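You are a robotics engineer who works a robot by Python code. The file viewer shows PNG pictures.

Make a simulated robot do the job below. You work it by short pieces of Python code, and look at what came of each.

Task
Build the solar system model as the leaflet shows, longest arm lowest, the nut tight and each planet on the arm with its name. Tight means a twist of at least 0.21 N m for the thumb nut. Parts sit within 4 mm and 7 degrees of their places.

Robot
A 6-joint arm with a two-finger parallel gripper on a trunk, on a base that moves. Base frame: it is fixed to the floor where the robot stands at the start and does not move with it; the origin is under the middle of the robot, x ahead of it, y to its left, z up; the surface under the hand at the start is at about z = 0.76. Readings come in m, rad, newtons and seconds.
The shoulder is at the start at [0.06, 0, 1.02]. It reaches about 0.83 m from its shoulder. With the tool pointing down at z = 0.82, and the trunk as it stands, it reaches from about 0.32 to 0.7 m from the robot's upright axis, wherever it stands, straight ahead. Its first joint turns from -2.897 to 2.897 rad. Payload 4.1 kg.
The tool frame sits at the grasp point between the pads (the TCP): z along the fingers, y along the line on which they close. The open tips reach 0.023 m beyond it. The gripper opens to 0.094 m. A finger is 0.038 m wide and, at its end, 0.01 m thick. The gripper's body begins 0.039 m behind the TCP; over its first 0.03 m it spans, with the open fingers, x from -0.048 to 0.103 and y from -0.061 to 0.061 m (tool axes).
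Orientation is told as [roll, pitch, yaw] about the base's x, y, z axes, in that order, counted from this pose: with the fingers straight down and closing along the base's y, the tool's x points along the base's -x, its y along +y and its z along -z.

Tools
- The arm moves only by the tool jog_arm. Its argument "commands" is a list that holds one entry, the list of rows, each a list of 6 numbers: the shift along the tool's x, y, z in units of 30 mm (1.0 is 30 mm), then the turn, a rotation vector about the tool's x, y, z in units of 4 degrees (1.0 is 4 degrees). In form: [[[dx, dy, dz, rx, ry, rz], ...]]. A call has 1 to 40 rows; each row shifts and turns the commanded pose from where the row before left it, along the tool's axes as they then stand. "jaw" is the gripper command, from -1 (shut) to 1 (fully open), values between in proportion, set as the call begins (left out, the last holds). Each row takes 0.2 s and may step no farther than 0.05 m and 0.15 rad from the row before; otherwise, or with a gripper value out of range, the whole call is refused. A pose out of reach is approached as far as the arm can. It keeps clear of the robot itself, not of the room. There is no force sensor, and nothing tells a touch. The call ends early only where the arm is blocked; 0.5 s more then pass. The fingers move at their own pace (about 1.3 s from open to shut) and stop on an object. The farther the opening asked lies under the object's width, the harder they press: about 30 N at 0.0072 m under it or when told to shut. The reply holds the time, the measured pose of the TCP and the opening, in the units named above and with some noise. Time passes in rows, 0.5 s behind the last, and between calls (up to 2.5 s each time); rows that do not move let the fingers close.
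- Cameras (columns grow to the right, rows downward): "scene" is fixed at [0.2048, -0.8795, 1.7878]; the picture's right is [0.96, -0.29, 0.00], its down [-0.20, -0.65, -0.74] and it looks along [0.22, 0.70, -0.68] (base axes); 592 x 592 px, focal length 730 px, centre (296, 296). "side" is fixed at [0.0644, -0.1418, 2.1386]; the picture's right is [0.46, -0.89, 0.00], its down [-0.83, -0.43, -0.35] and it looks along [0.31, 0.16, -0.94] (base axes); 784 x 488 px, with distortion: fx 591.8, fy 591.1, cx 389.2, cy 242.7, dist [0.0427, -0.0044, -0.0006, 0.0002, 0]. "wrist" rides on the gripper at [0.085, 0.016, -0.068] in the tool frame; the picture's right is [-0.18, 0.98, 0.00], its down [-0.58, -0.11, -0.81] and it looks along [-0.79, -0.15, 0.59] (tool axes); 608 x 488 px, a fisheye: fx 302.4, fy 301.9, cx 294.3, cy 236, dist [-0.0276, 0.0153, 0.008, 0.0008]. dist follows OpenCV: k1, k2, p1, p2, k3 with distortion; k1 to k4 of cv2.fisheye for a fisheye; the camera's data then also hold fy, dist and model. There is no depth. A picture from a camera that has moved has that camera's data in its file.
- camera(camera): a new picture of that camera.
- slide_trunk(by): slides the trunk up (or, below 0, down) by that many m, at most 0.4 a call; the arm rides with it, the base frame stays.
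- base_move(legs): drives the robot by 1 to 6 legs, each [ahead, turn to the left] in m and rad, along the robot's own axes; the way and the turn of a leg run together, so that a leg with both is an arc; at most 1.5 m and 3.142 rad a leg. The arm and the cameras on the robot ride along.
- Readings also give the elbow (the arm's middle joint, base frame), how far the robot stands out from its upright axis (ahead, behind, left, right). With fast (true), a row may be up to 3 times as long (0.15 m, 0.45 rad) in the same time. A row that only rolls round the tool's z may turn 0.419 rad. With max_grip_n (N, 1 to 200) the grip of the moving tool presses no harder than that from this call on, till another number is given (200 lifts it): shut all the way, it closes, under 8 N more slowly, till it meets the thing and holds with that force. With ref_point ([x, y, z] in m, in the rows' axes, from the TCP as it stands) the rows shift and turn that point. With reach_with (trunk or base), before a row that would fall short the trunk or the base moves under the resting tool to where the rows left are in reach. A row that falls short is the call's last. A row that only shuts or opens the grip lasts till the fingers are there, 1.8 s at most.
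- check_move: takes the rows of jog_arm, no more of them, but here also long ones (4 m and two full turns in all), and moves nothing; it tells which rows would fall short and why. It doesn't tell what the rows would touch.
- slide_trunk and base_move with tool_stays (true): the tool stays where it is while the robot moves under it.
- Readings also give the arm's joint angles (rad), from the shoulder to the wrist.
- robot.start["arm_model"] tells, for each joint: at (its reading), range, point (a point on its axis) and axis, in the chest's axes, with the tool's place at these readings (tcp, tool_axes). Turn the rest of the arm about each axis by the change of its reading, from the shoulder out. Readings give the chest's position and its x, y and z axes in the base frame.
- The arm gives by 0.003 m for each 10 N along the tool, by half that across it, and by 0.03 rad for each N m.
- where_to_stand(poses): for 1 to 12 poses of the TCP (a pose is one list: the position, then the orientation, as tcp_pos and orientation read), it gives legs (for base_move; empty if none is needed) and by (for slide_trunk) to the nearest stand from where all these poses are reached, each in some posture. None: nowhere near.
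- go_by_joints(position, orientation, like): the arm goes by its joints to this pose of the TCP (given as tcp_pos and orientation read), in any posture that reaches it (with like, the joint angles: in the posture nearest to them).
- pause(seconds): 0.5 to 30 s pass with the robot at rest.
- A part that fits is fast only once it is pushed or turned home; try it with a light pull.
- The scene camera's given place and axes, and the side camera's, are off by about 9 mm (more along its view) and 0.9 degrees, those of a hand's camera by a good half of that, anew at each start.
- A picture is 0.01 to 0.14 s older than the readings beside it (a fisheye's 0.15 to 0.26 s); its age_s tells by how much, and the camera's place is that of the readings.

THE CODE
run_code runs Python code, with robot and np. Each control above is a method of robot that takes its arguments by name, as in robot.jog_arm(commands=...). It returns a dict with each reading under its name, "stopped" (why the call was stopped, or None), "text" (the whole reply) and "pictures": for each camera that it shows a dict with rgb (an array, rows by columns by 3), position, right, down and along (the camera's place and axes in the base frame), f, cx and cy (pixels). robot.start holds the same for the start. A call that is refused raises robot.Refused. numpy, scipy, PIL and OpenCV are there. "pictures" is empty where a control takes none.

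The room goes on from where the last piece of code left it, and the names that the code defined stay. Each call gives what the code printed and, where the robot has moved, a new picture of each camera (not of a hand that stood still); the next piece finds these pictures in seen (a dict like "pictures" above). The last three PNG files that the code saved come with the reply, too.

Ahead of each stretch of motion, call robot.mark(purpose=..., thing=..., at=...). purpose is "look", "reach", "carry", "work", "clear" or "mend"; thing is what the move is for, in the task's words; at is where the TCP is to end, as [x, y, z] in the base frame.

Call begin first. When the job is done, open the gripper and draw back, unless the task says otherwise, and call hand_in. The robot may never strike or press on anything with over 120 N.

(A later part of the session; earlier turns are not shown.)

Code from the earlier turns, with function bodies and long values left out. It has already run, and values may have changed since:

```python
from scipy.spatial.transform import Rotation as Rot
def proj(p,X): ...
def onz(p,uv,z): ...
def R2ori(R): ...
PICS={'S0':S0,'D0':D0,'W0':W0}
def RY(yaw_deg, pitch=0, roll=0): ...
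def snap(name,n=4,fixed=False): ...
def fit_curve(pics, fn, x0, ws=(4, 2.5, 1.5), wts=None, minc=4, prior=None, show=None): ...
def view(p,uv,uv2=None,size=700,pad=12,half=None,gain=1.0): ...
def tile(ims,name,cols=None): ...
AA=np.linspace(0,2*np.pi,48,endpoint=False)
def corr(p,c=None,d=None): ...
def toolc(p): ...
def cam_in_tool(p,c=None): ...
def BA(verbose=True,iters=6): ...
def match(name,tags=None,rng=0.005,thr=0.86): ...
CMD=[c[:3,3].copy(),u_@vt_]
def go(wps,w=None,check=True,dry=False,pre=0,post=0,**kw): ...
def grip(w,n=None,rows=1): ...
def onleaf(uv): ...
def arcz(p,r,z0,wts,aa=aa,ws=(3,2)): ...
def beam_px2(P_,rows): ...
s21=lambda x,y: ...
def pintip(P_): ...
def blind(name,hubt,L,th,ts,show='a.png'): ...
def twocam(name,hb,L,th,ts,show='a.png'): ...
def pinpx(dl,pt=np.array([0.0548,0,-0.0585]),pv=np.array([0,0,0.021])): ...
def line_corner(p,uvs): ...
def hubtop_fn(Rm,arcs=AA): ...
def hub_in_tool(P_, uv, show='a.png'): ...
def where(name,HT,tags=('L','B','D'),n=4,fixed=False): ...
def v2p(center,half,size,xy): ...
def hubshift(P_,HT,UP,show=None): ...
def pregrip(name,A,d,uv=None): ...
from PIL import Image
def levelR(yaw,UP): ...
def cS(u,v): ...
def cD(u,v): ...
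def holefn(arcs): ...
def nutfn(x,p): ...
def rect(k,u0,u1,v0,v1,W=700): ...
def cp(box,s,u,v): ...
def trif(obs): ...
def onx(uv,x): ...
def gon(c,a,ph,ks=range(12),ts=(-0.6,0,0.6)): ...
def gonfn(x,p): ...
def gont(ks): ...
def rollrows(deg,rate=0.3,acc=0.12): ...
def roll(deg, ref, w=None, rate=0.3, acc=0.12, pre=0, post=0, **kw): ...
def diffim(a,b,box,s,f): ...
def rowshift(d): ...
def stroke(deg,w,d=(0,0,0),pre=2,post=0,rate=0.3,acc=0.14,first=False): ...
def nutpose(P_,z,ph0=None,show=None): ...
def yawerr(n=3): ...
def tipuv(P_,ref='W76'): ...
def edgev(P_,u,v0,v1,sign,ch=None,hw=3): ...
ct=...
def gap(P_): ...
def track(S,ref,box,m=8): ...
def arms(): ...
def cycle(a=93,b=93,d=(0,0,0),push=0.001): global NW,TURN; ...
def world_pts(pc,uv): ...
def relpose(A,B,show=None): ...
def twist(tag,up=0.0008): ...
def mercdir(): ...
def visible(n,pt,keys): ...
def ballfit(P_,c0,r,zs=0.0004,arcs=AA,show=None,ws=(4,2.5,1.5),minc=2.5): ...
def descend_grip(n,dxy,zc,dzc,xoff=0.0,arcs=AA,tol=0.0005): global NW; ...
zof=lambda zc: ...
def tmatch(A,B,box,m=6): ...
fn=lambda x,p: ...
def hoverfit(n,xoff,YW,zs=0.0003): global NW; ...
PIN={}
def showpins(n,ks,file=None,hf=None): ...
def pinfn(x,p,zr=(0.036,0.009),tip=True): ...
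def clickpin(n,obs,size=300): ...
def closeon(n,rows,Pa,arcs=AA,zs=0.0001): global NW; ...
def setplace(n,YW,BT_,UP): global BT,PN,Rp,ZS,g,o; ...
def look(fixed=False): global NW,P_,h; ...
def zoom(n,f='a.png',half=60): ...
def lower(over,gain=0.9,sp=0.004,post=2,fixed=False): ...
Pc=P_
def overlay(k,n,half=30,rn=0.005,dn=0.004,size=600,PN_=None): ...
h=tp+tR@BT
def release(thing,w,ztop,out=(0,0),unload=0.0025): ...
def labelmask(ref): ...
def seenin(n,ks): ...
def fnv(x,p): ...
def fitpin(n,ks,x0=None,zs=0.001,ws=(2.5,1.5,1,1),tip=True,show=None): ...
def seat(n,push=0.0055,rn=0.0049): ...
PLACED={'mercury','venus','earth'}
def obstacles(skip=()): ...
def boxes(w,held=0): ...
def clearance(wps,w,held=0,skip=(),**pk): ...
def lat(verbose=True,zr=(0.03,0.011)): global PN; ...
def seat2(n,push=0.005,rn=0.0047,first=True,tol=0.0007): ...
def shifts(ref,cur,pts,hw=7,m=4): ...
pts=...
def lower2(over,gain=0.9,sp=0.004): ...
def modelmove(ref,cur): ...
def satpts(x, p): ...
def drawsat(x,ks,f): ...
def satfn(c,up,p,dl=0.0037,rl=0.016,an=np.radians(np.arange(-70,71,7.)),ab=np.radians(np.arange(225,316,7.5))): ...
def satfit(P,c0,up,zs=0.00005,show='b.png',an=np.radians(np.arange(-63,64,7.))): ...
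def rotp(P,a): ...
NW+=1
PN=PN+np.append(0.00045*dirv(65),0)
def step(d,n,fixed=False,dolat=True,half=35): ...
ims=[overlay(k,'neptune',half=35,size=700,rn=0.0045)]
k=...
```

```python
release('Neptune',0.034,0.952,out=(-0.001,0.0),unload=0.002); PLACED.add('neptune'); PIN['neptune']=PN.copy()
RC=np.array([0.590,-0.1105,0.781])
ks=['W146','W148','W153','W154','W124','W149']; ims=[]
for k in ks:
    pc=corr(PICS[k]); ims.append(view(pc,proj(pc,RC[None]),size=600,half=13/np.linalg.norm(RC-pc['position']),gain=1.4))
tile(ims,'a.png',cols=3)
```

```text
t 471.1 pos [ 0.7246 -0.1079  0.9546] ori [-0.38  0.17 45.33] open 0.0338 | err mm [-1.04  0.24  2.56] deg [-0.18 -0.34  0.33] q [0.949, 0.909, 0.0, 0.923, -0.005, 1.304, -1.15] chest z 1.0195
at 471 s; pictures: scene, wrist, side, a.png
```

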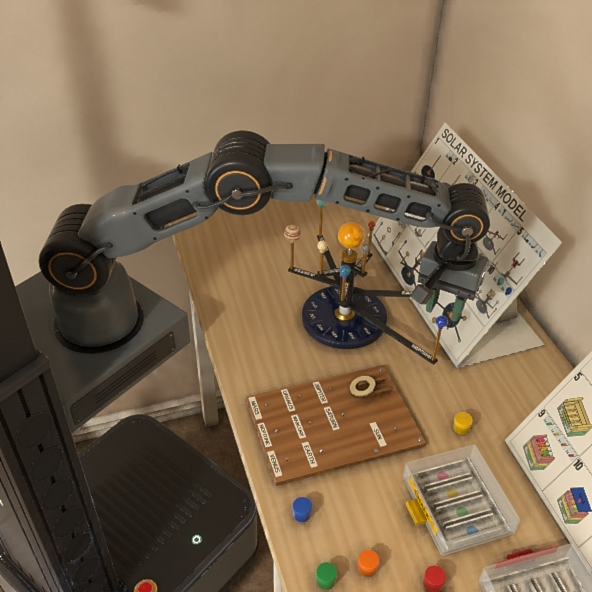

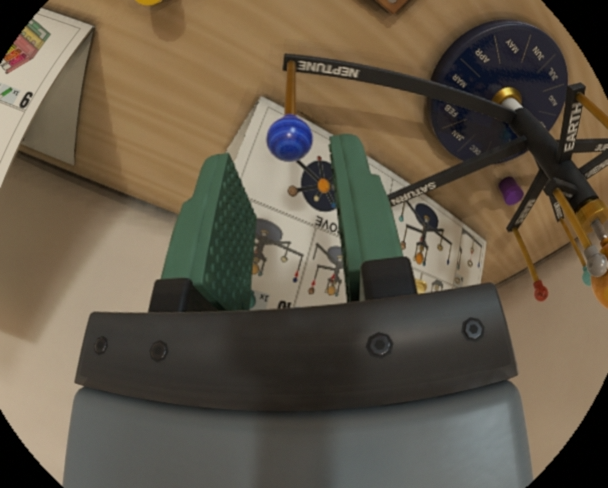

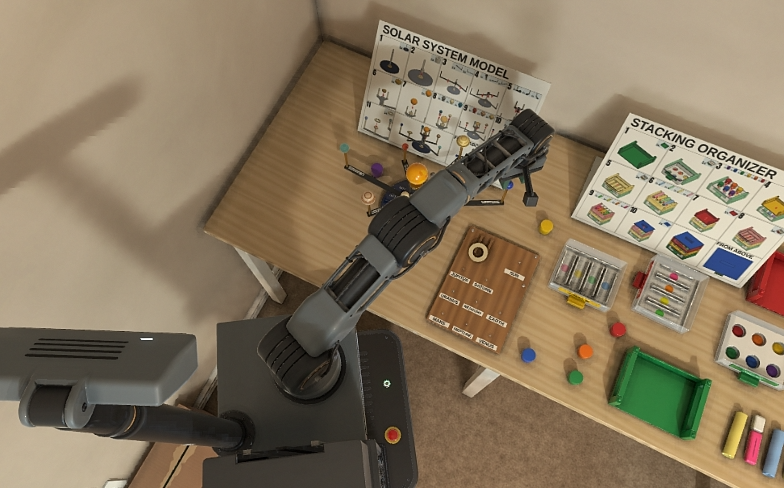

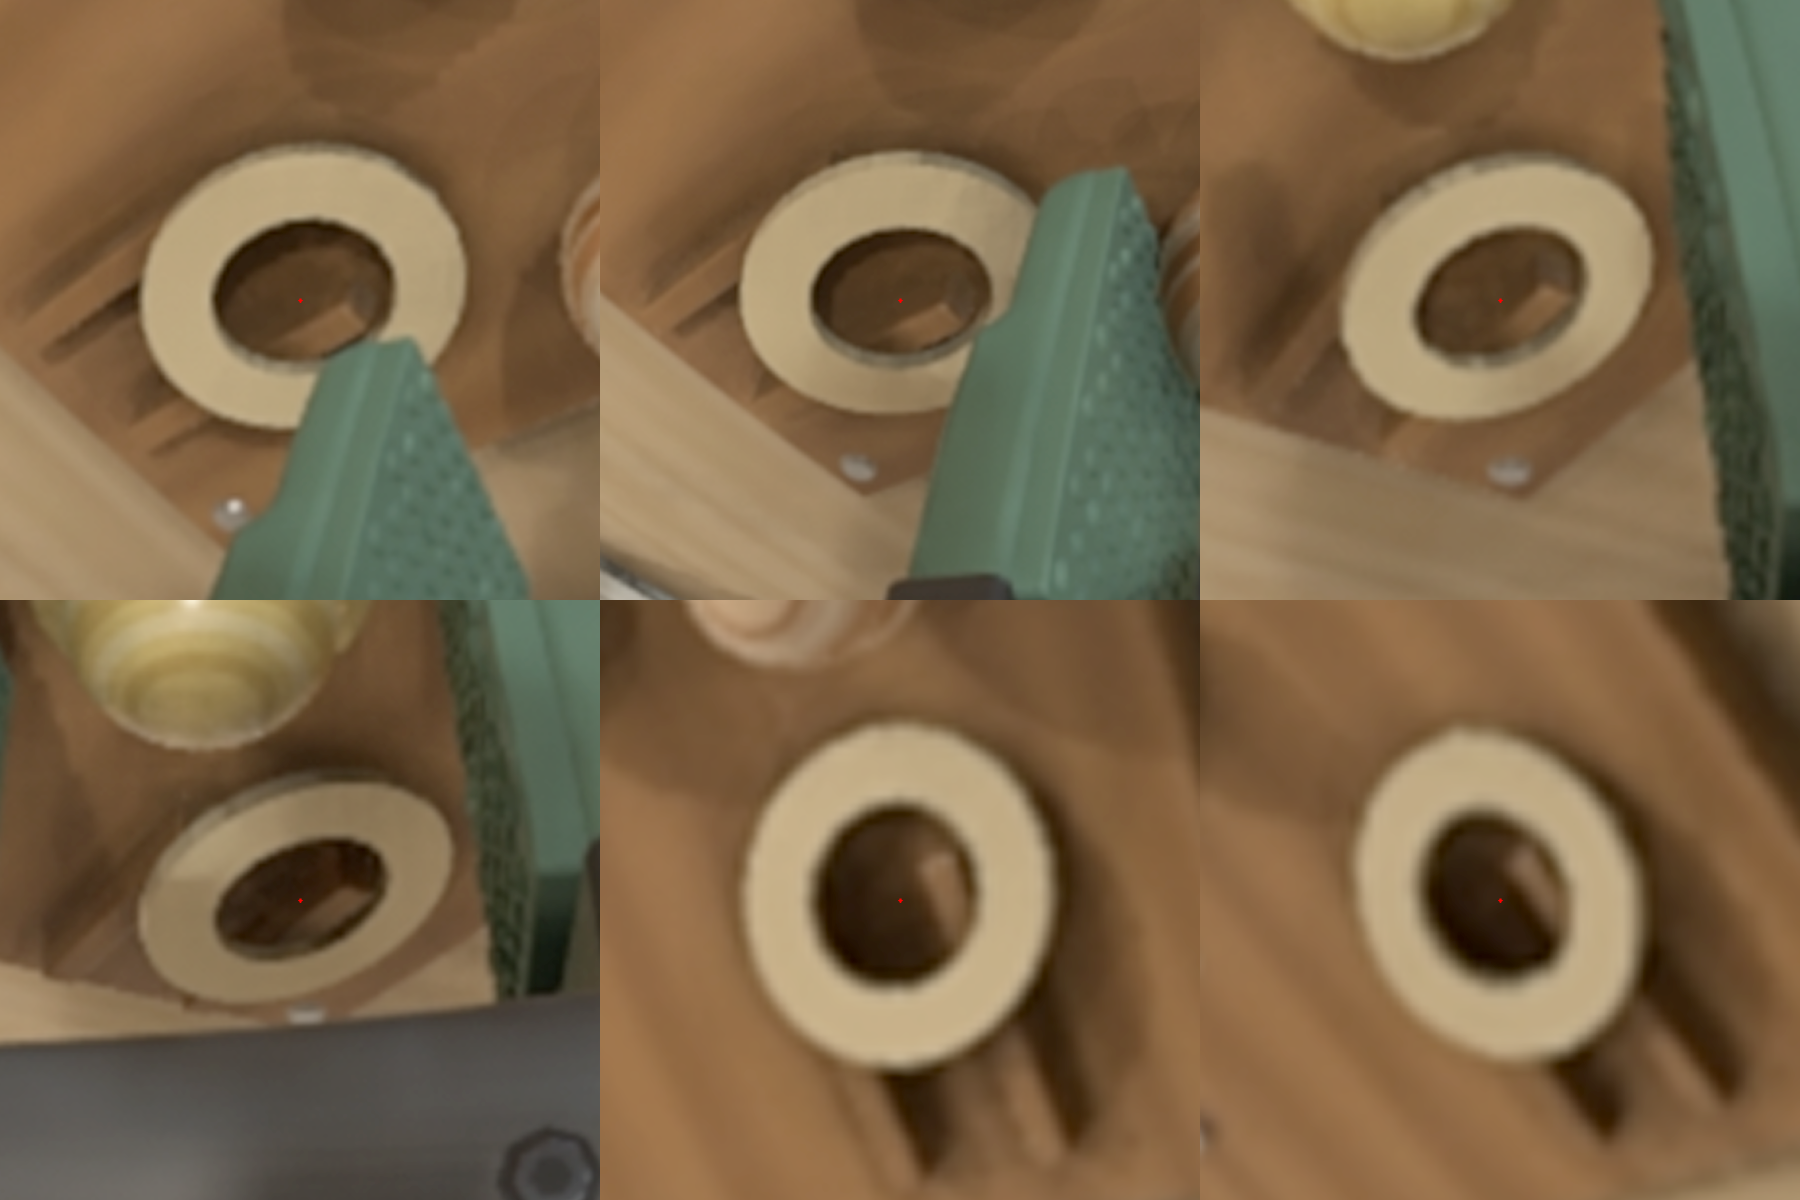

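```python
def ringfn(x,p,up=np.array([0,0,1.]),ao=np.radians(np.arange(-75,76,7.5)),ai=np.radians(np.arange(-70,71,10)),ab=np.radians(np.arange(-60,61,10))):
    c=np.array(x[:3]); ro,ri,t=x[3:6]; d=c-p['position']; u=np.cross(d,up); u/=np.linalg.norm(u); f=np.cross(up,u)
    No=np.cos(ao)[:,None]*f+np.sin(ao)[:,None]*u; Ni=-np.cos(ai)[:,None]*f+np.sin(ai)[:,None]*u; Nb=-np.cos(ab)[:,None]*f+np.sin(ab)[:,None]*u
    N=np.vstack([No,Ni,Nb]); return np.vstack([c+ro*No,c+ri*Ni,c-t*up+ro*Nb]),(N,np.cross(up,N))
xr,q=fit_curve([PICS[k] for k in ['W153','W154','W124','W149','W146','W148']],ringfn,[0.590,-0.1105,0.781,0.025,0.014,0.002],ws=(4,2.5,1.5,1.2),minc=3,show='a.png'); print(np.round(xr,5),q)
pc=corr(PICS['W146']); s=600/(2*13/np.linalg.norm(RC-pc['position'])); c=proj(pc,RC[None])[0]
for nm,(u,v) in {'rail1 far-end a':(22,322),'rail1 end b':(42,350),'rail2 end a':(130,420),'rail2 end b':(150,448),'rail2 near end':(345,305)}.items(): print(nm,np.round(onz(pc,c+(np.array([u,v])-300)/s,xr[2]-xr[5]),4))
```

```text
[ 0.5877 -0.11    0.7798  0.0259  0.0122 -0.0031] (0.38, 137)
rail1 far-end a [ 0.6297 -0.1324  0.7829]
rail1 end b [ 0.631  -0.1267  0.7829]
rail2 end a [ 0.6286 -0.1081  0.7829]
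rail2 end b [ 0.6301 -0.1018  0.7829]
rail2 near end [ 0.5835 -0.1074  0.7829]
at 471 s; pictures: none, as the robot has not moved
```

```python
def drawring(x,ks,f,up=np.array([0,0,1.]),size=600,tool=False,hf=10):
    ims=[]
    for k in ks:
        pc=cam_in_tool(PICS[k]) if tool else corr(PICS[k]); c=np.array(x[:3]); e1=np.cross(up,[0,1,0.]); e1/=np.linalg.norm(e1); e2=np.cross(up,e1); N=np.cos(AA)[:,None]*e1+np.sin(AA)[:,None]*e2
        ims.append(view(pc,proj(pc,np.vstack([c+x[3]*N,c+x[4]*N])),proj(pc,(c-x[5]*up+x[3]*N)[::2]),size=size,half=hf/np.linalg.norm(c-pc['position']),gain=1.3))
    tile(ims,f,cols=min(3,len(ks)))
ks=['W153','W154','W124','W149','W146','W148']
drawring([0.590,-0.1105,0.781,0.025,0.014,0.002],ks,'a.png')
```

```text
at 471 s; pictures: a.png
```

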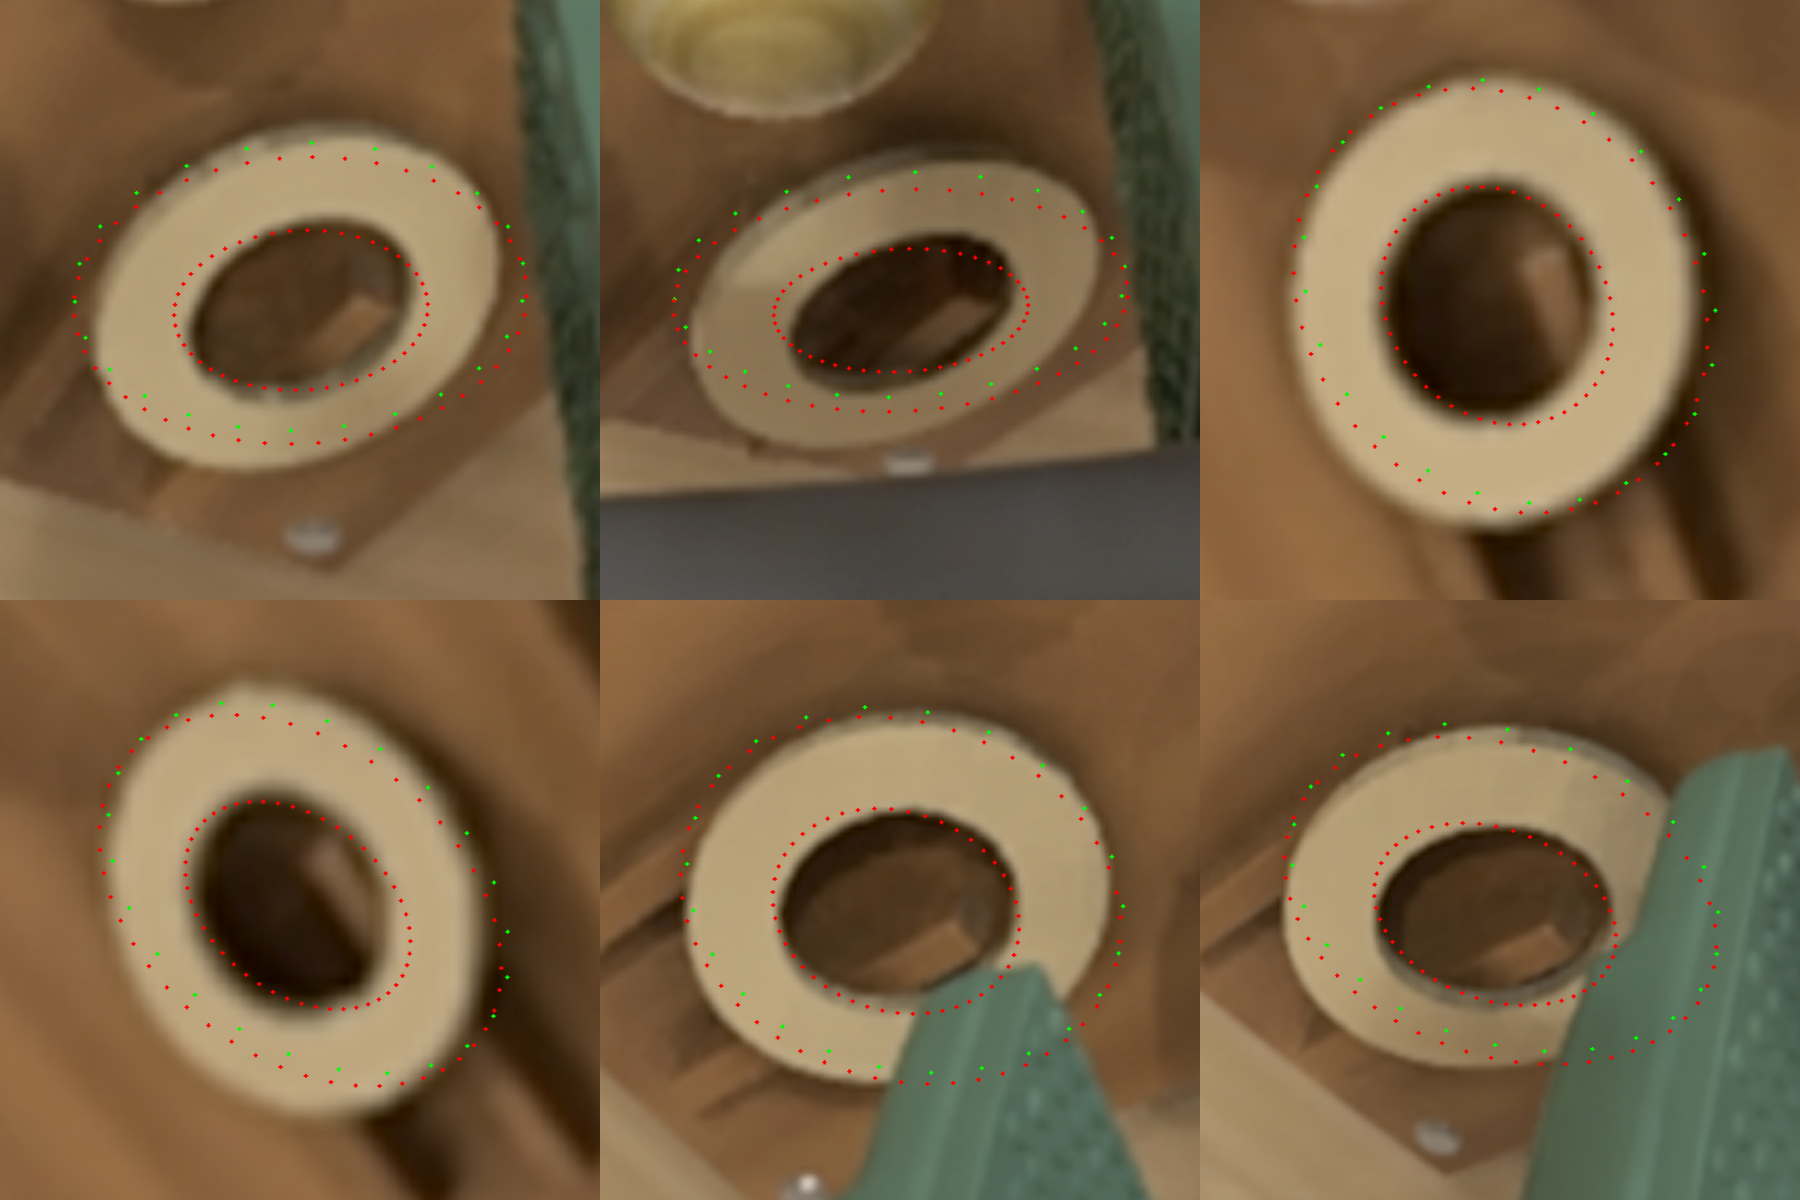

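```python
def upv(a,b): 
    v=np.array([a,b,1.]); return v/np.linalg.norm(v)
def ringfn2(x,p,**kw): return ringfn(x,p,upv(x[6]*50,x[7]*50),**kw)
for a0 in (-0.2,-0.3):
    xr,q=fit_curve([PICS[k] for k in ['W153','W154','W124','W149']],ringfn2,[0.590,-0.1105,0.781,0.024,0.0135,0.002,a0/50,0],ws=(4,2.5,1.5,1.2),minc=3,prior=[1,1,1,1,1,0.0003,1,1]); print(np.round(xr,5),q,upv(xr[6]*50,xr[7]*50))
drawring(xr,ks,'a.png',up=upv(xr[6]*50,xr[7]*50))
```

```text
[ 0.5889 -0.111   0.7821  0.0229  0.0131  0.0029 -0.0062  0.0029] (0.11, 190) [-0.2915  0.1362  0.9468]
[ 0.5889 -0.111   0.7821  0.0229  0.0131  0.0029 -0.0062  0.0029] (0.11, 190) [-0.2915  0.1362  0.9468]
at 471 s; pictures: a.png
```

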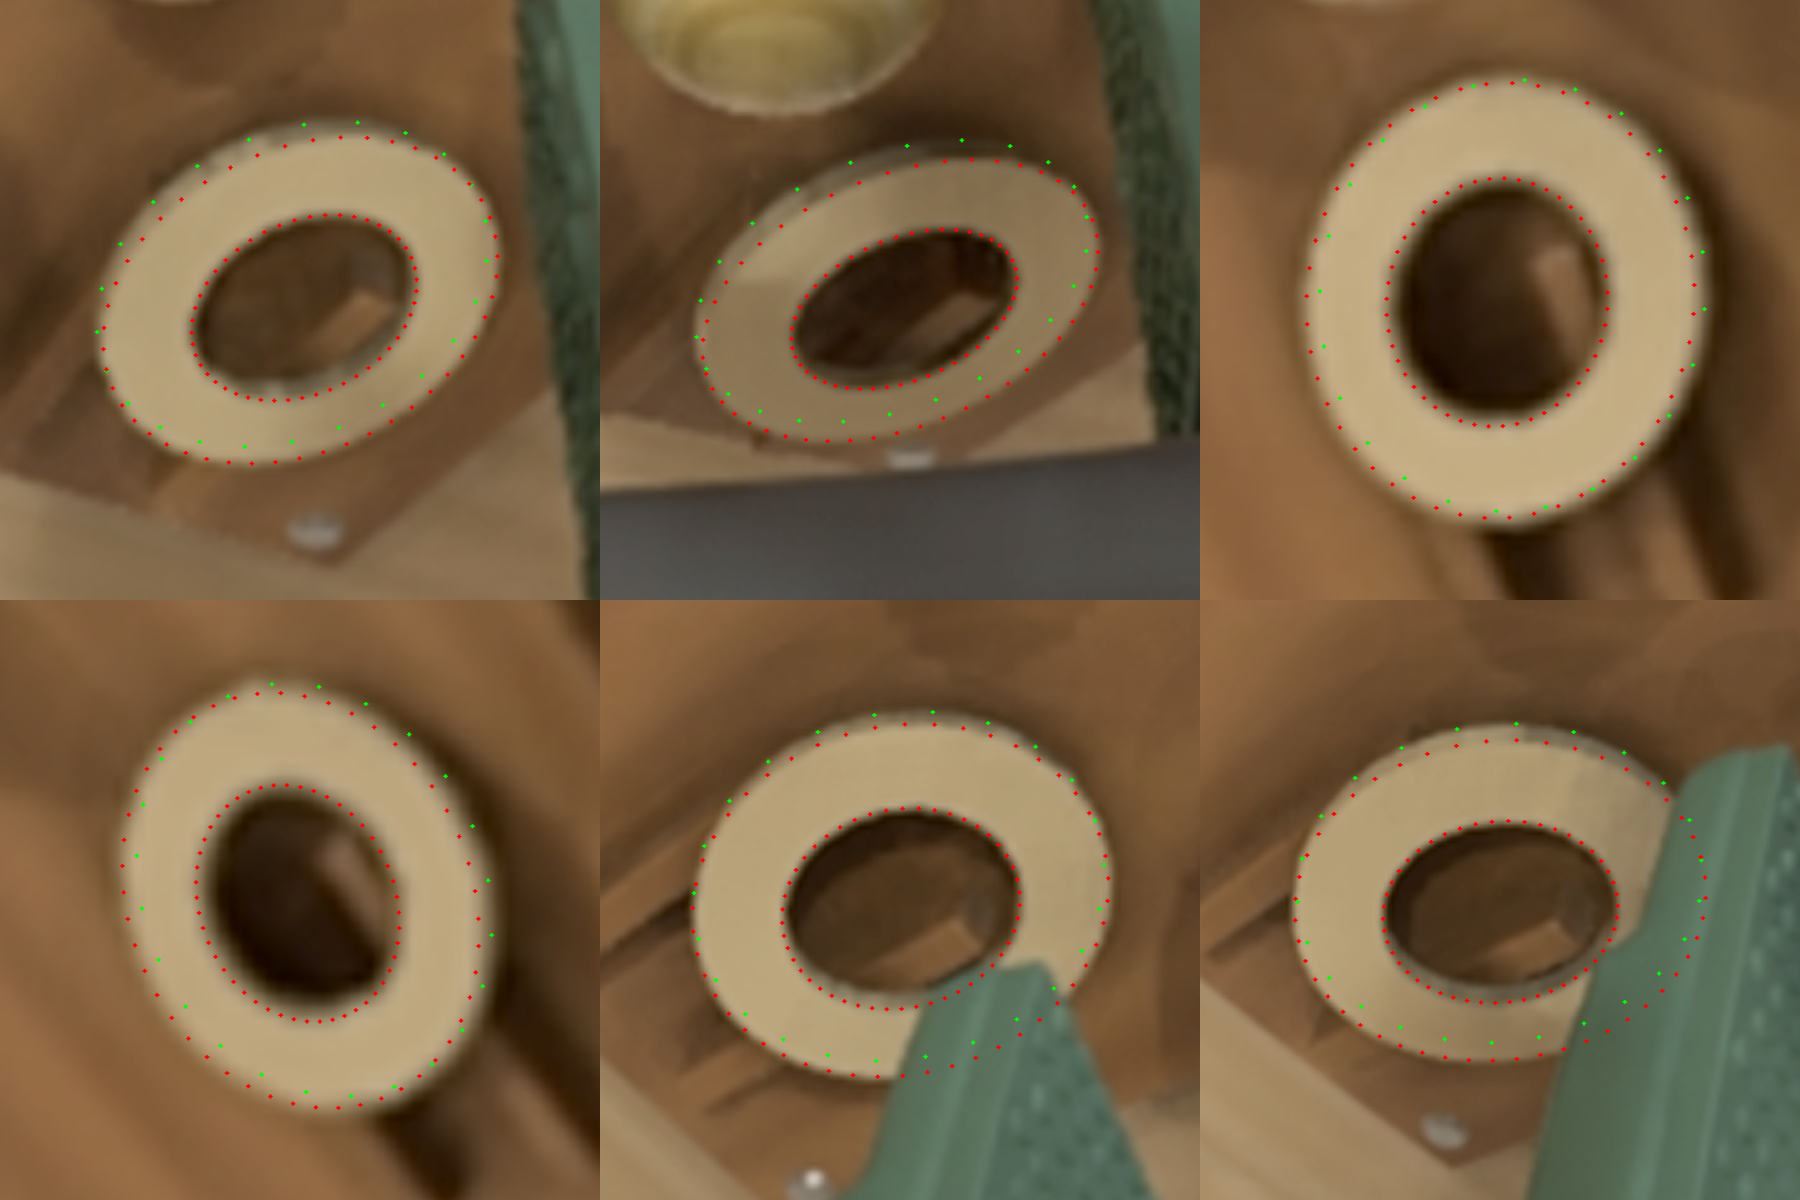

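```python
S0=robot.start['pictures']['scene']; D0=robot.start['pictures']['side']
kk=[k for k in PICS if k[0]=='S']; print(kk)
pc=corr(PICS['S170']); uv=proj(pc,xr[None,:3]); pd=corr(PICS['D170']); ud=proj(pd,xr[None,:3])
sel=[kk[0],kk[len(kk)//3],kk[2*len(kk)//3],'S170']
ims=[view(S0,uv,size=360,half=28)]+[view(PICS[k],uv,size=360,half=28) for k in sel]+[view(D0,ud,size=360,half=24)]+[view(PICS['D'+k[1:]],ud,size=360,half=24) if 'D'+k[1:] in PICS else np.zeros((360,360,3),np.uint8) for k in sel]
print(sel); tile(ims,'a.png',cols=5)
```

```text
['S0', 'S1', 'S2', 'S4', 'S5', 'S6', 'S7', 'S8', 'S9', 'S10', 'S11', 'S12', 'S13', 'S14', 'S15', 'S16', 'S17', 'S18', 'S19', 'S20', 'S21', 'S22', 'S23', 'S24', 'S25', 'S26', 'S27', 'S28', 'S29', 'S30', 'S31', 'S32', 'S33', 'S34', 'S36', 'S37', 'S38', 'S39', 'S40', 'S41', 'S43', 'S44', 'S45', 'S46', 'S47', 'S49', 'S50', 'S51', 'S52', 'S53', 'S55', 'S56', 'S57', 'S58', 'S59', 'S60', 'S62', 'S63', 'S64', 'S65', 'S66', 'S67', 'S68', 'S69', 'S70', 'S71', 'S72', 'S73', 'S74', 'S75', 'S76', 'S85', 'S87', 'S89', 'S91', 'S93', 'S95', 'S97', 'S98', 'Snow', 'S100', 'S103', 'S106', 'S107', 'S109', 'S110', 'S113', 'S115', 'S116', 'S119', 'S120', 'S121', 'S124', 'S129', 'S132', 'S136', 'S139', 'S145', 'S146', 'S149', 'S152', 'S153', 'S156', 'S160', 'S161', 'S163', 'S166', 'S169', 'S170', 'S173', 'S176', 'S177']
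['S0', 'S39', 'S91', 'S170']
at 471 s; pictures: a.png
```

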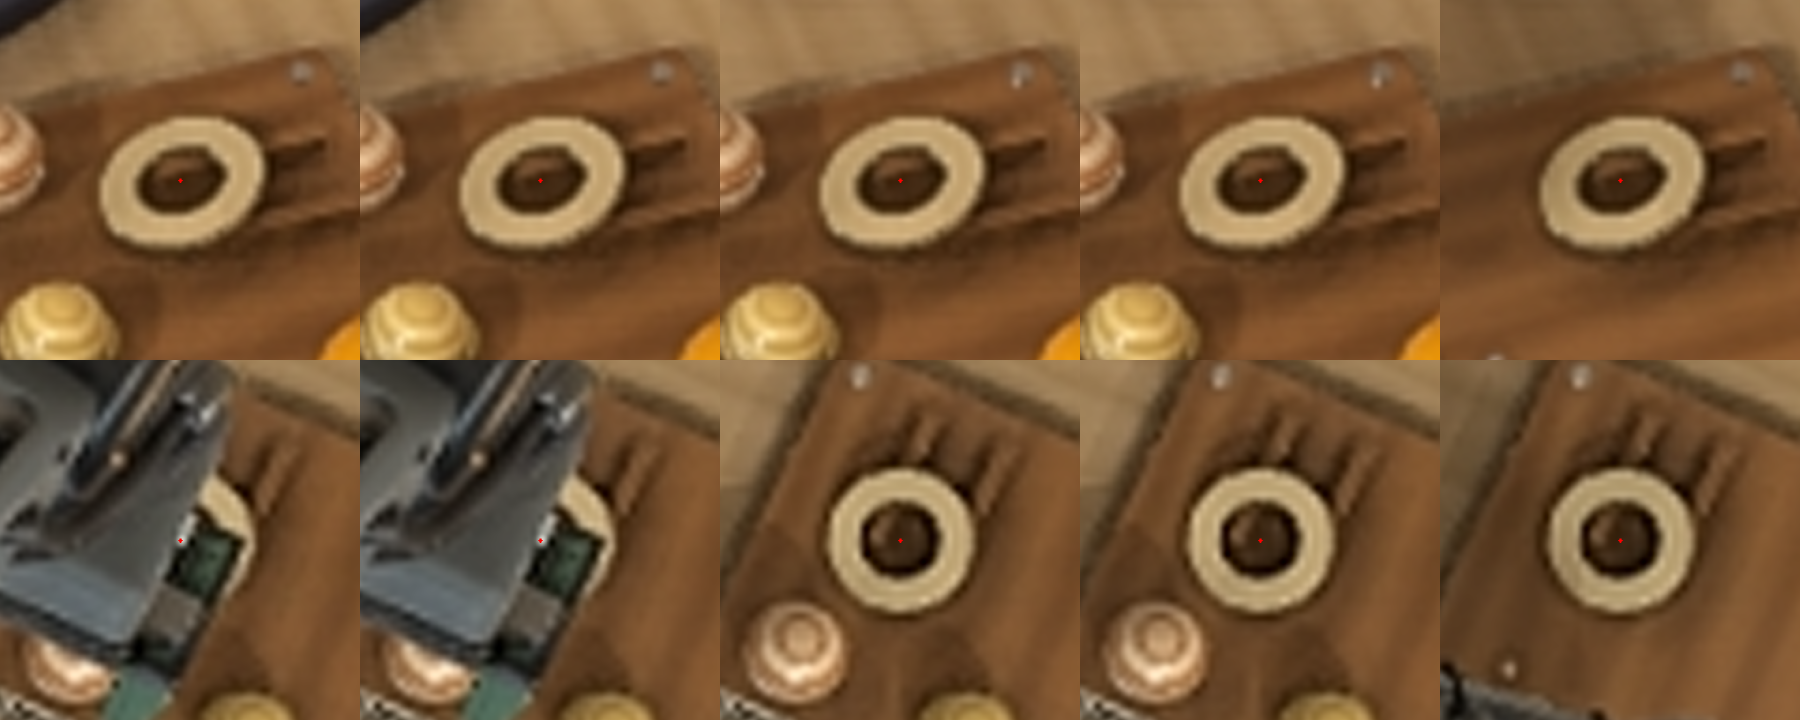

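```python
nr=upv(xr[6]*50,xr[7]*50); YWr=np.degrees(np.arctan2(-nr[1],-nr[0])); Rr_=Rot.align_vectors([nr],[[0,0,1.]])[0].as_matrix()@RY(YWr)
Cm=xr[:3]-0.0014*nr; RT=np.array([0.009,0,0.0188]); Pg=Cm-Rr_@RT; Ph=Pg+0.030*nr
print(YWr,np.round(Rr_,3),np.degrees(R2ori(Rr_)),Pg,Ph)
for sx in (-1,1):
    for sy in (-1,1): print(np.round(Pg+Rr_@[sx*0.0185,sy*0.022,0.023],4),np.round(Pg+Rr_@[sx*0.0185,sy*0.0385,0.023],4))
print('camera low',np.round(Pg+Rr_@[0.116,0.016,-0.063],3))
wps=[(np.array([0.665,-0.115,0.96]),RY(30),0.04,0.04),(Pg+0.085*nr+[0.005,-0.003,0],Rr_,0.04,0.03),(Ph-[0,0,0.0025],Rr_,0.02)]
clearance(wps+[(Pg,Rr_,0.01)],0.056); go(wps+[(Pg-[0,0,0.003],Rr_,0.01)],dry=True)
```

```text
-25.039097667133397 [[-0.858  0.423  0.292]
 [ 0.401  0.906 -0.136]
 [-0.322 -0.    -0.947]] [  0.     -18.7695 -25.0391] [ 0.5915 -0.1122  0.8015] [ 0.5828 -0.1081  0.8299]
[ 0.6048 -0.1427  0.7856] [ 0.5978 -0.1576  0.7856]
[ 0.6234 -0.1028  0.7856] [ 0.6304 -0.0879  0.7856]
[ 0.5731 -0.1279  0.7737] [ 0.5661 -0.1428  0.7737]
[ 0.5917 -0.088   0.7737] [ 0.5987 -0.0731  0.7737]
camera low [ 0.48  -0.043  0.824]
18 rows; nearest: [((0.02, 2), ('finger', 'neptune')), ((0.0434, 11), ('body', 'earth')), ((0.0512, 17), ('body', 'earth pin')), ((0.0561, 14), ('box', 'earth')), ((0.0642, 17), ('box', 'earth pin')), ((0.0658, 17), ('finger', 'neptune arm'))]
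CHECK 19 every row is in reach
at 471 s; pictures: scene, wrist, side
```

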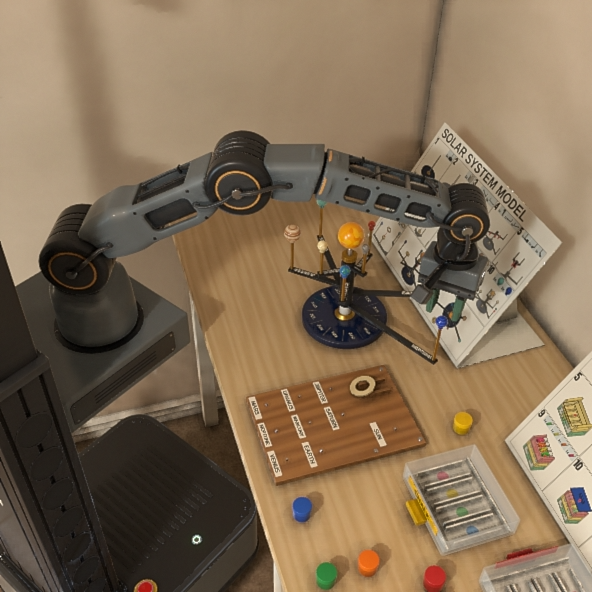

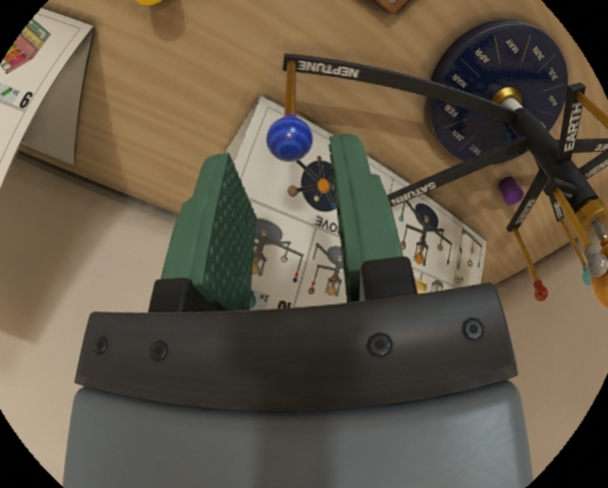

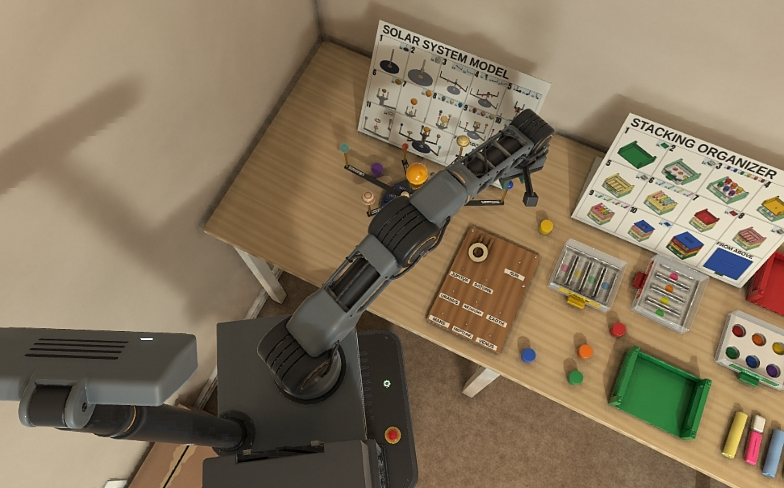

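```python
robot.mark(purpose='reach',thing="Saturn's ring",at=[float(v) for v in Pg])
r=go(wps,w=0.057,post=2)
k='W%d'%NW; NW+=1; P_=snap(k,4,fixed=True); m=match(k,tags=('L','B','D')); BA(0,3); tp,tR=toolc(P_); print(k,m,np.round(tp,4),np.round(np.degrees(R2ori(tR)),2))
def ringfit_tool(P,c0,up0,zs=0.0005,ts=0.05,ao=np.radians(np.arange(-45,46,7.5)),ab=np.radians(np.arange(-52,53,7.5)),ai=np.radians(np.arange(-80,81,10)),show='b.png',ws=(4,2.5,1.5,1.2)):
    def U(x): v=np.array([x[3]*50,x[4]*50,-1.]); return v/np.linalg.norm(v)
    x0=[*c0,up0[0]/-up0[2]/50,up0[1]/-up0[2]/50]
    x,q=fit_curve(cam_in_tool(P),lambda x,p: ringfn([*x[:3],*xr[3:6]],p,U(x),ao=ao,ab=ab,ai=ai),x0,ws=ws,minc=3,prior=[1,1,zs,ts/50,ts/50],show=show)
    return x[:3],U(x),q
c0=tR.T@(xr[:3]-tp); u0=tR.T@nr; c,u,q=ringfit_tool(P_,c0,u0); print('expected',np.round(c0*1000,2),np.round(u0,3),'seen',np.round(c*1000,2),np.round(u,3),q)
```

```text
t 474.8 pos [ 0.581  -0.1089  0.8296] ori [ -0.01 -19.16 -24.79] open 0.0566 | err mm [-1.75 -0.74  2.21] deg [-0.17 -0.35  0.24] q [1.065, 0.585, 0.0, 1.986, 0.054, 0.236, -0.093] chest z 1.0195
W178 12 [ 0.5811 -0.1091  0.8299] [ -0.05 -19.12 -24.8 ]
expected [ 8.26  1.58 47.74] [-0.006  0.    -1.   ] seen [ 8.51  1.86 47.89] [-0.003  0.01  -1.   ] (0.06, 32)
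at 475 s; pictures: scene, wrist, side, b.png
```

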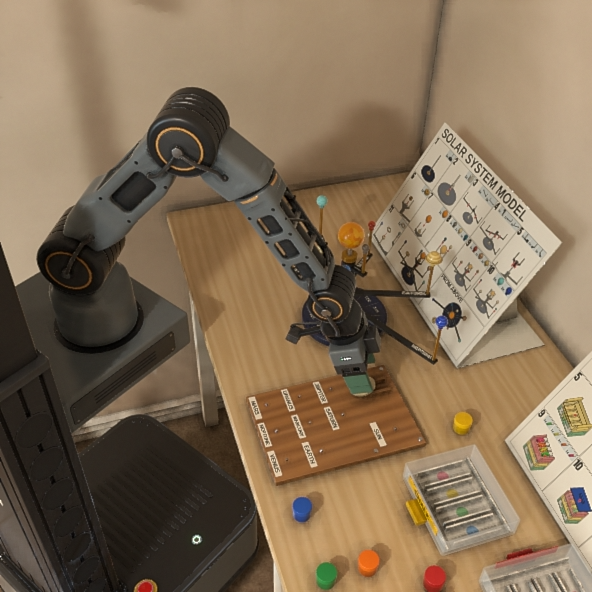

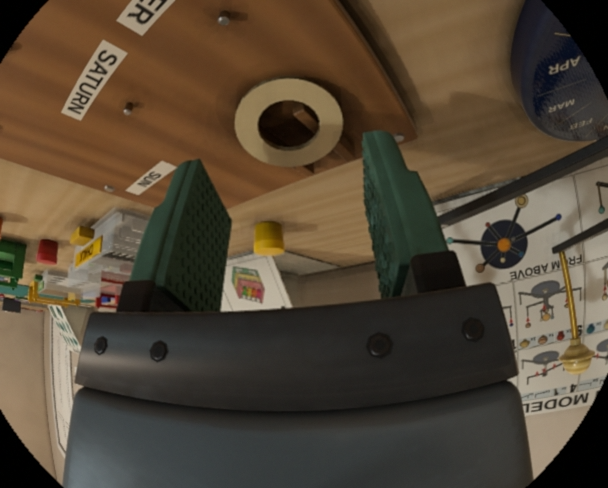

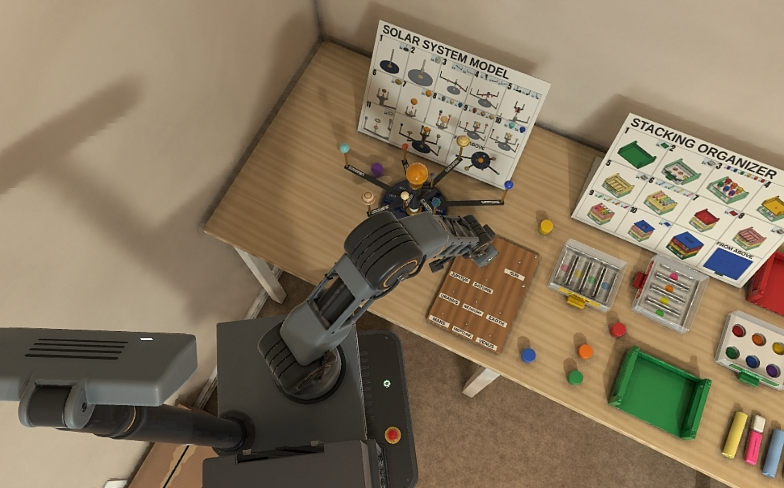

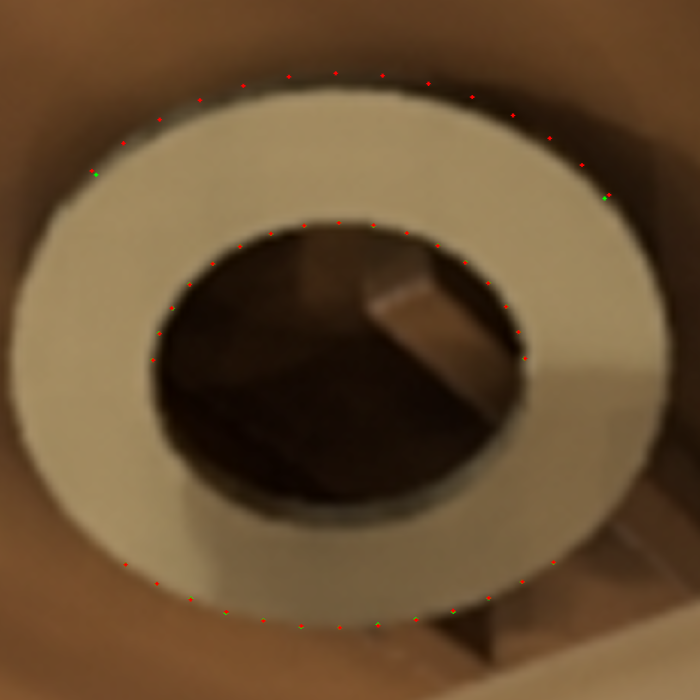

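```python
def ringfit_top(P,c0,up0,zs=0.0005,ts=0.05,ao=np.radians(np.r_[np.arange(-45,46,7.5),np.arange(135,226,7.5)]),ai=np.radians(np.arange(-80,81,10)),show='b.png',ws=(4,2.5,1.5,1.2)):
    return ringfit_tool(P,c0,up0,zs,ts,ao=ao,ab=np.zeros(0),ai=ai,show=show,ws=ws)
c,u,q=ringfit_top(P_,c0,u0); print(np.round(c*1000,2),np.round(u,3),q)
d=np.array([c[0]-0.009,0.85*c[1],c[2]-0.0177]); r=go([(CMD[0]+CMD[1]@d,None,0.009)],post=2)
k='W%d'%NW; NW+=1; Pa=snap(k,4); m=match(k,tags=('L','B','D')); BA(0,3); tp,tR=toolc(Pa)
c0=tR.T@(xr[:3]-tp); u0=tR.T@nr; c,u,q=ringfit_top(Pa,c0,u0); print(k,m,'expected',np.round(c0*1000,2),np.round(u0,3),'seen',np.round(c*1000,2),np.round(u,3),q)
print('low corners',[round(float((tp+tR@[0.0185,sy*0.025,0.023])[2]),4) for sy in (-1,1)])
```

```text
[ 8.75  1.92 47.53] [-0.006  0.01  -1.   ] (0.07, 43)
t 476.3 pos [ 0.5897 -0.111   0.8015] ori [ -0.06 -19.18 -24.74] open 0.0566 | err mm [-2.72 -0.23  2.32] deg [-0.22 -0.35  0.28] q [1.061, 0.674, 0.0, 1.937, 0.058, 0.194, -0.094] chest z 1.0195
W179 9 expected [ 8.18 -0.11 18.04] [-0.007 -0.001 -1.   ] seen [ 8.83  0.46 18.32] [-0.011  0.002 -1.   ] (0.09, 41)
low corners [0.7741, 0.774]
at 476 s; pictures: scene, wrist, side, b.png
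```

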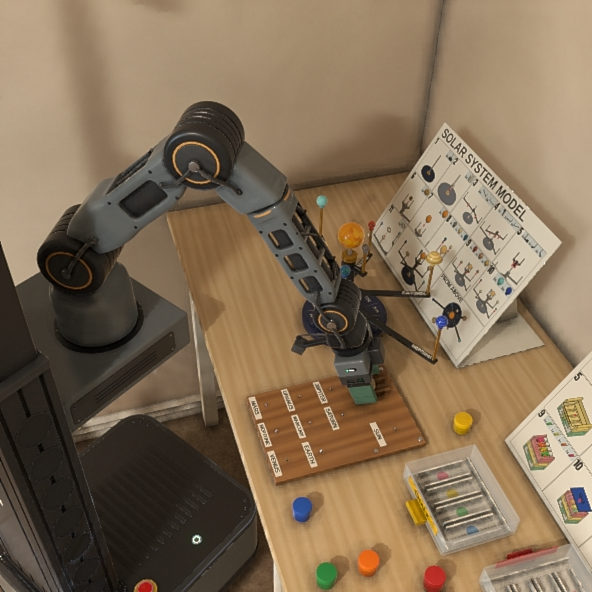

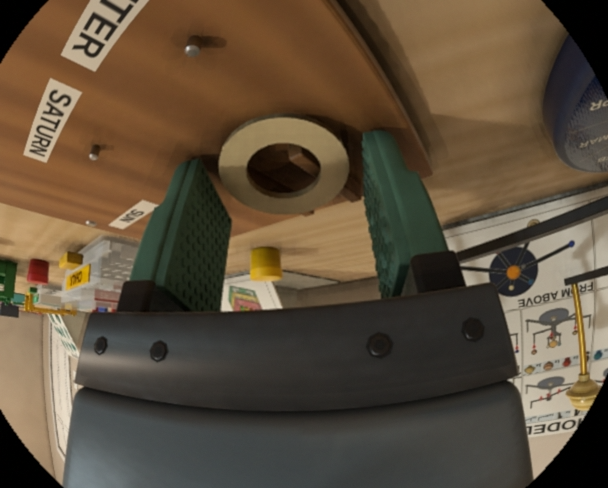

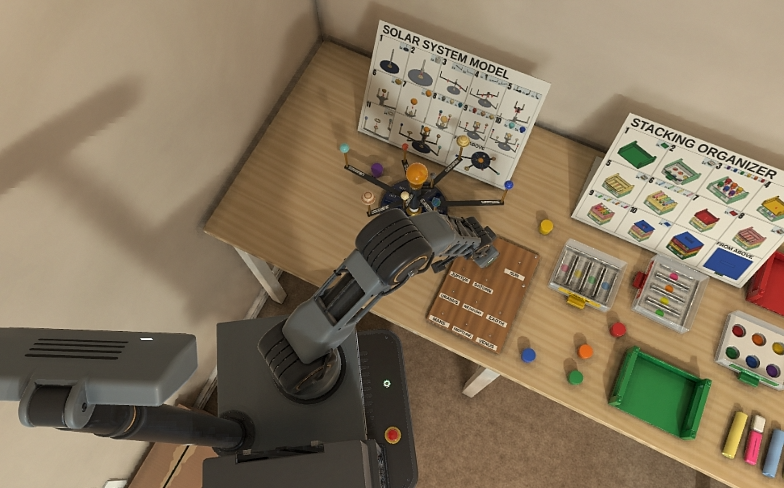

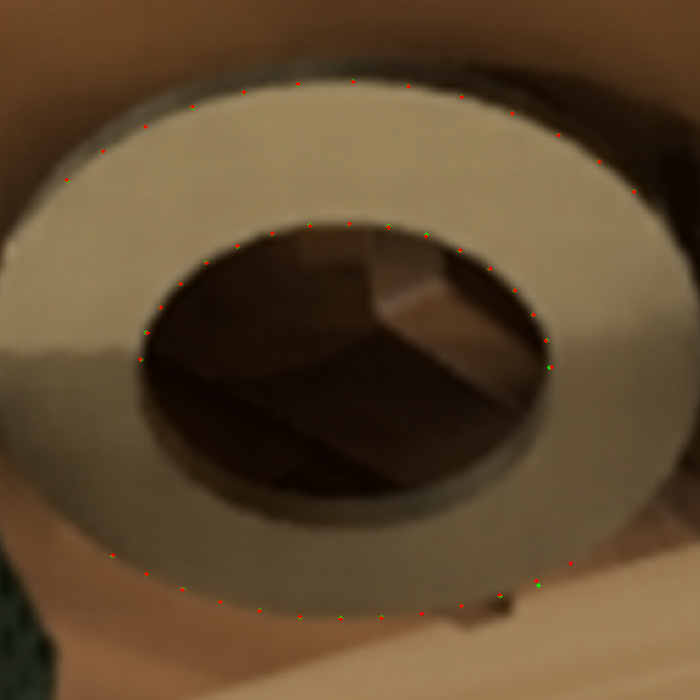

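```python
r=grip(0.0,n=18,rows=2)
k='W%d'%NW; NW+=1; Pb=snap(k,6); m=match(k,tags=('L','B','D')); BA(0,3); tp,tR=toolc(Pb)
c,u,q=ringfit_top(Pb,[c[0],0,c[2]],u); print(k,m,'seen',np.round(c*1000,2),np.round(u,3),q)
```

```text
t 477.7 pos [ 0.5897 -0.1111  0.8014] ori [ -0.05 -19.18 -24.73] open 0.0419 | err mm [-2.69 -0.29  2.22] deg [-0.21 -0.35  0.3 ] q [1.061, 0.674, 0.0, 1.937, 0.059, 0.194, -0.096] chest z 1.0195
W180 10 seen [10.28  0.34 17.65] [-0.077  0.037 -0.996] (0.11, 42)
at 478 s; pictures: scene, wrist, side, b.png
```

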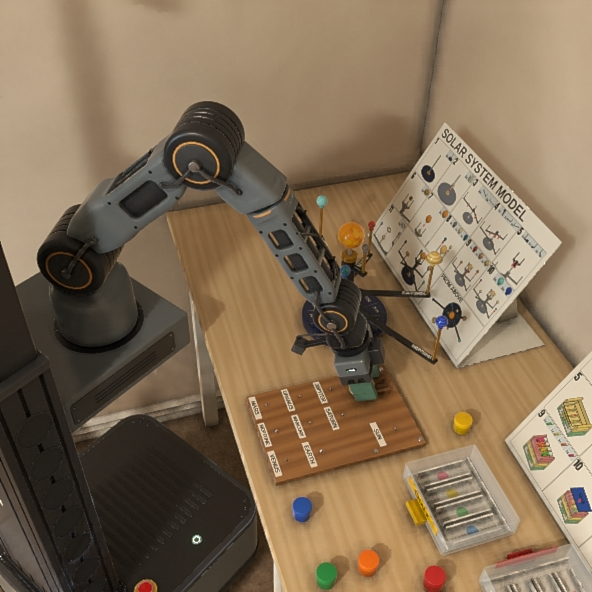

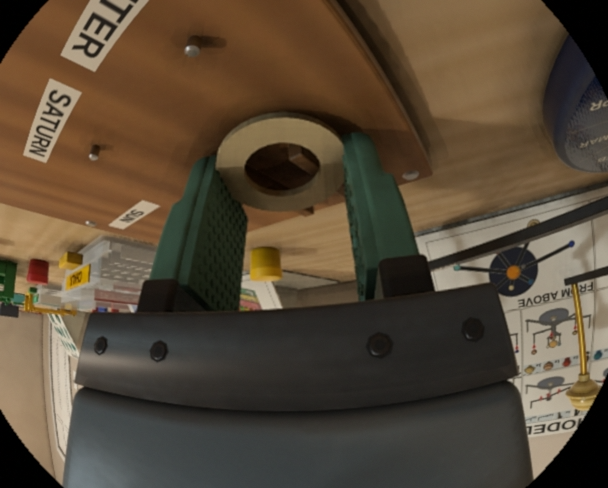

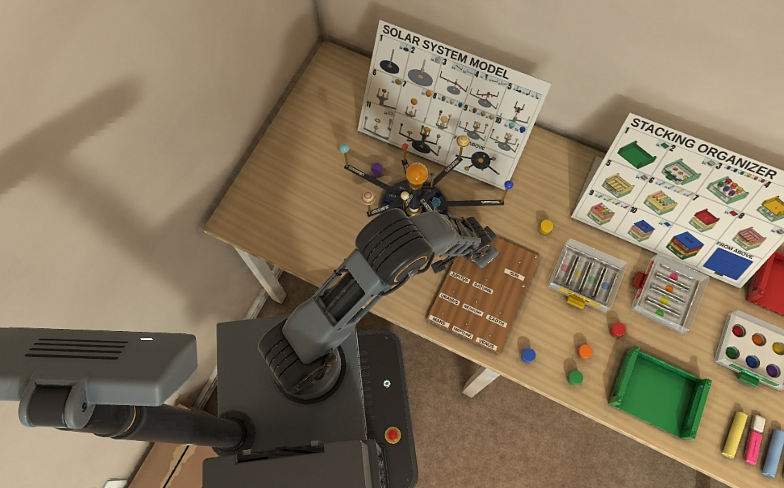

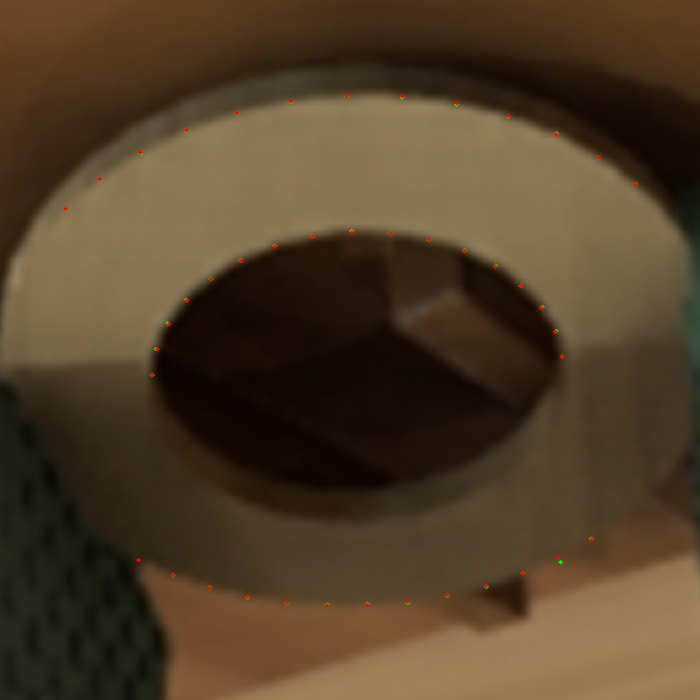

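```python
k='W%d'%NW; NW+=1; Pc=snap(k,6); rr_=robot.camera(camera='wrist'); print(rr_['opening'],rr_['time'])
c2,u2,q=ringfit_top(Pc,c,u,show=None); print(k,'seen',np.round(c2*1000,2),np.round(u2,3),q)
ct=cam_in_tool(Pc); w=rr_['opening']; pts=[]
for sy in (-1,1):
    for t in np.linspace(-1,1,9): pts.append([t*0.0185,sy*w/2,0.023])
    for z in np.linspace(0.0,0.023,6): pts.append([0.0185,sy*w/2,z])
pts=np.array(pts); Image.fromarray(view(ct,proj(ct,pts),proj(ct,np.array([c2+[0,0.0229,0],c2-[0,0.0229,0]])),size=1300,half=95,gain=1.9)).save('a.png')
```

```text
Traceback (most recent call last):
  File "code232", line 1, in <module>
    k='W%d'%NW; NW+=1; Pc=snap(k,6); rr_=robot.camera(camera='wrist'); print(rr_['opening'],rr_['time'])
                                                                             ~~~^^^^^^^^^^^
KeyError: 'opening'
at 478 s; pictures: none, as the robot has not moved
```

```python
print(rr_.keys(), rr_['text'][:400])
c2,u2,q=ringfit_top(Pc,c,u,show=None); print(k,'seen',np.round(c2*1000,2),np.round(u2,3),q)
ct=cam_in_tool(Pc); w=0.0419; pts=[]
for sy in (-1,1):
    for t in np.linspace(-1,1,9): pts.append([t*0.0185,sy*w/2,0.023])
    for z in np.linspace(0.0,0.023,6): pts.append([0.0185,sy*w/2,z])
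pts=np.array(pts); Image.fromarray(view(ct,proj(ct,pts),proj(ct,np.array([c2+[0,0.0229,0],c2-[0,0.0229,0]])),size=1300,half=95,gain=1.9)).save('a.png')
```

```text
dict_keys(['stopped', 'text', 'taken', 'pictures']) taken
W181 seen [10.31  0.34 17.59] [-0.078  0.037 -0.996] (0.11, 42)
at 478 s; pictures: a.png
```

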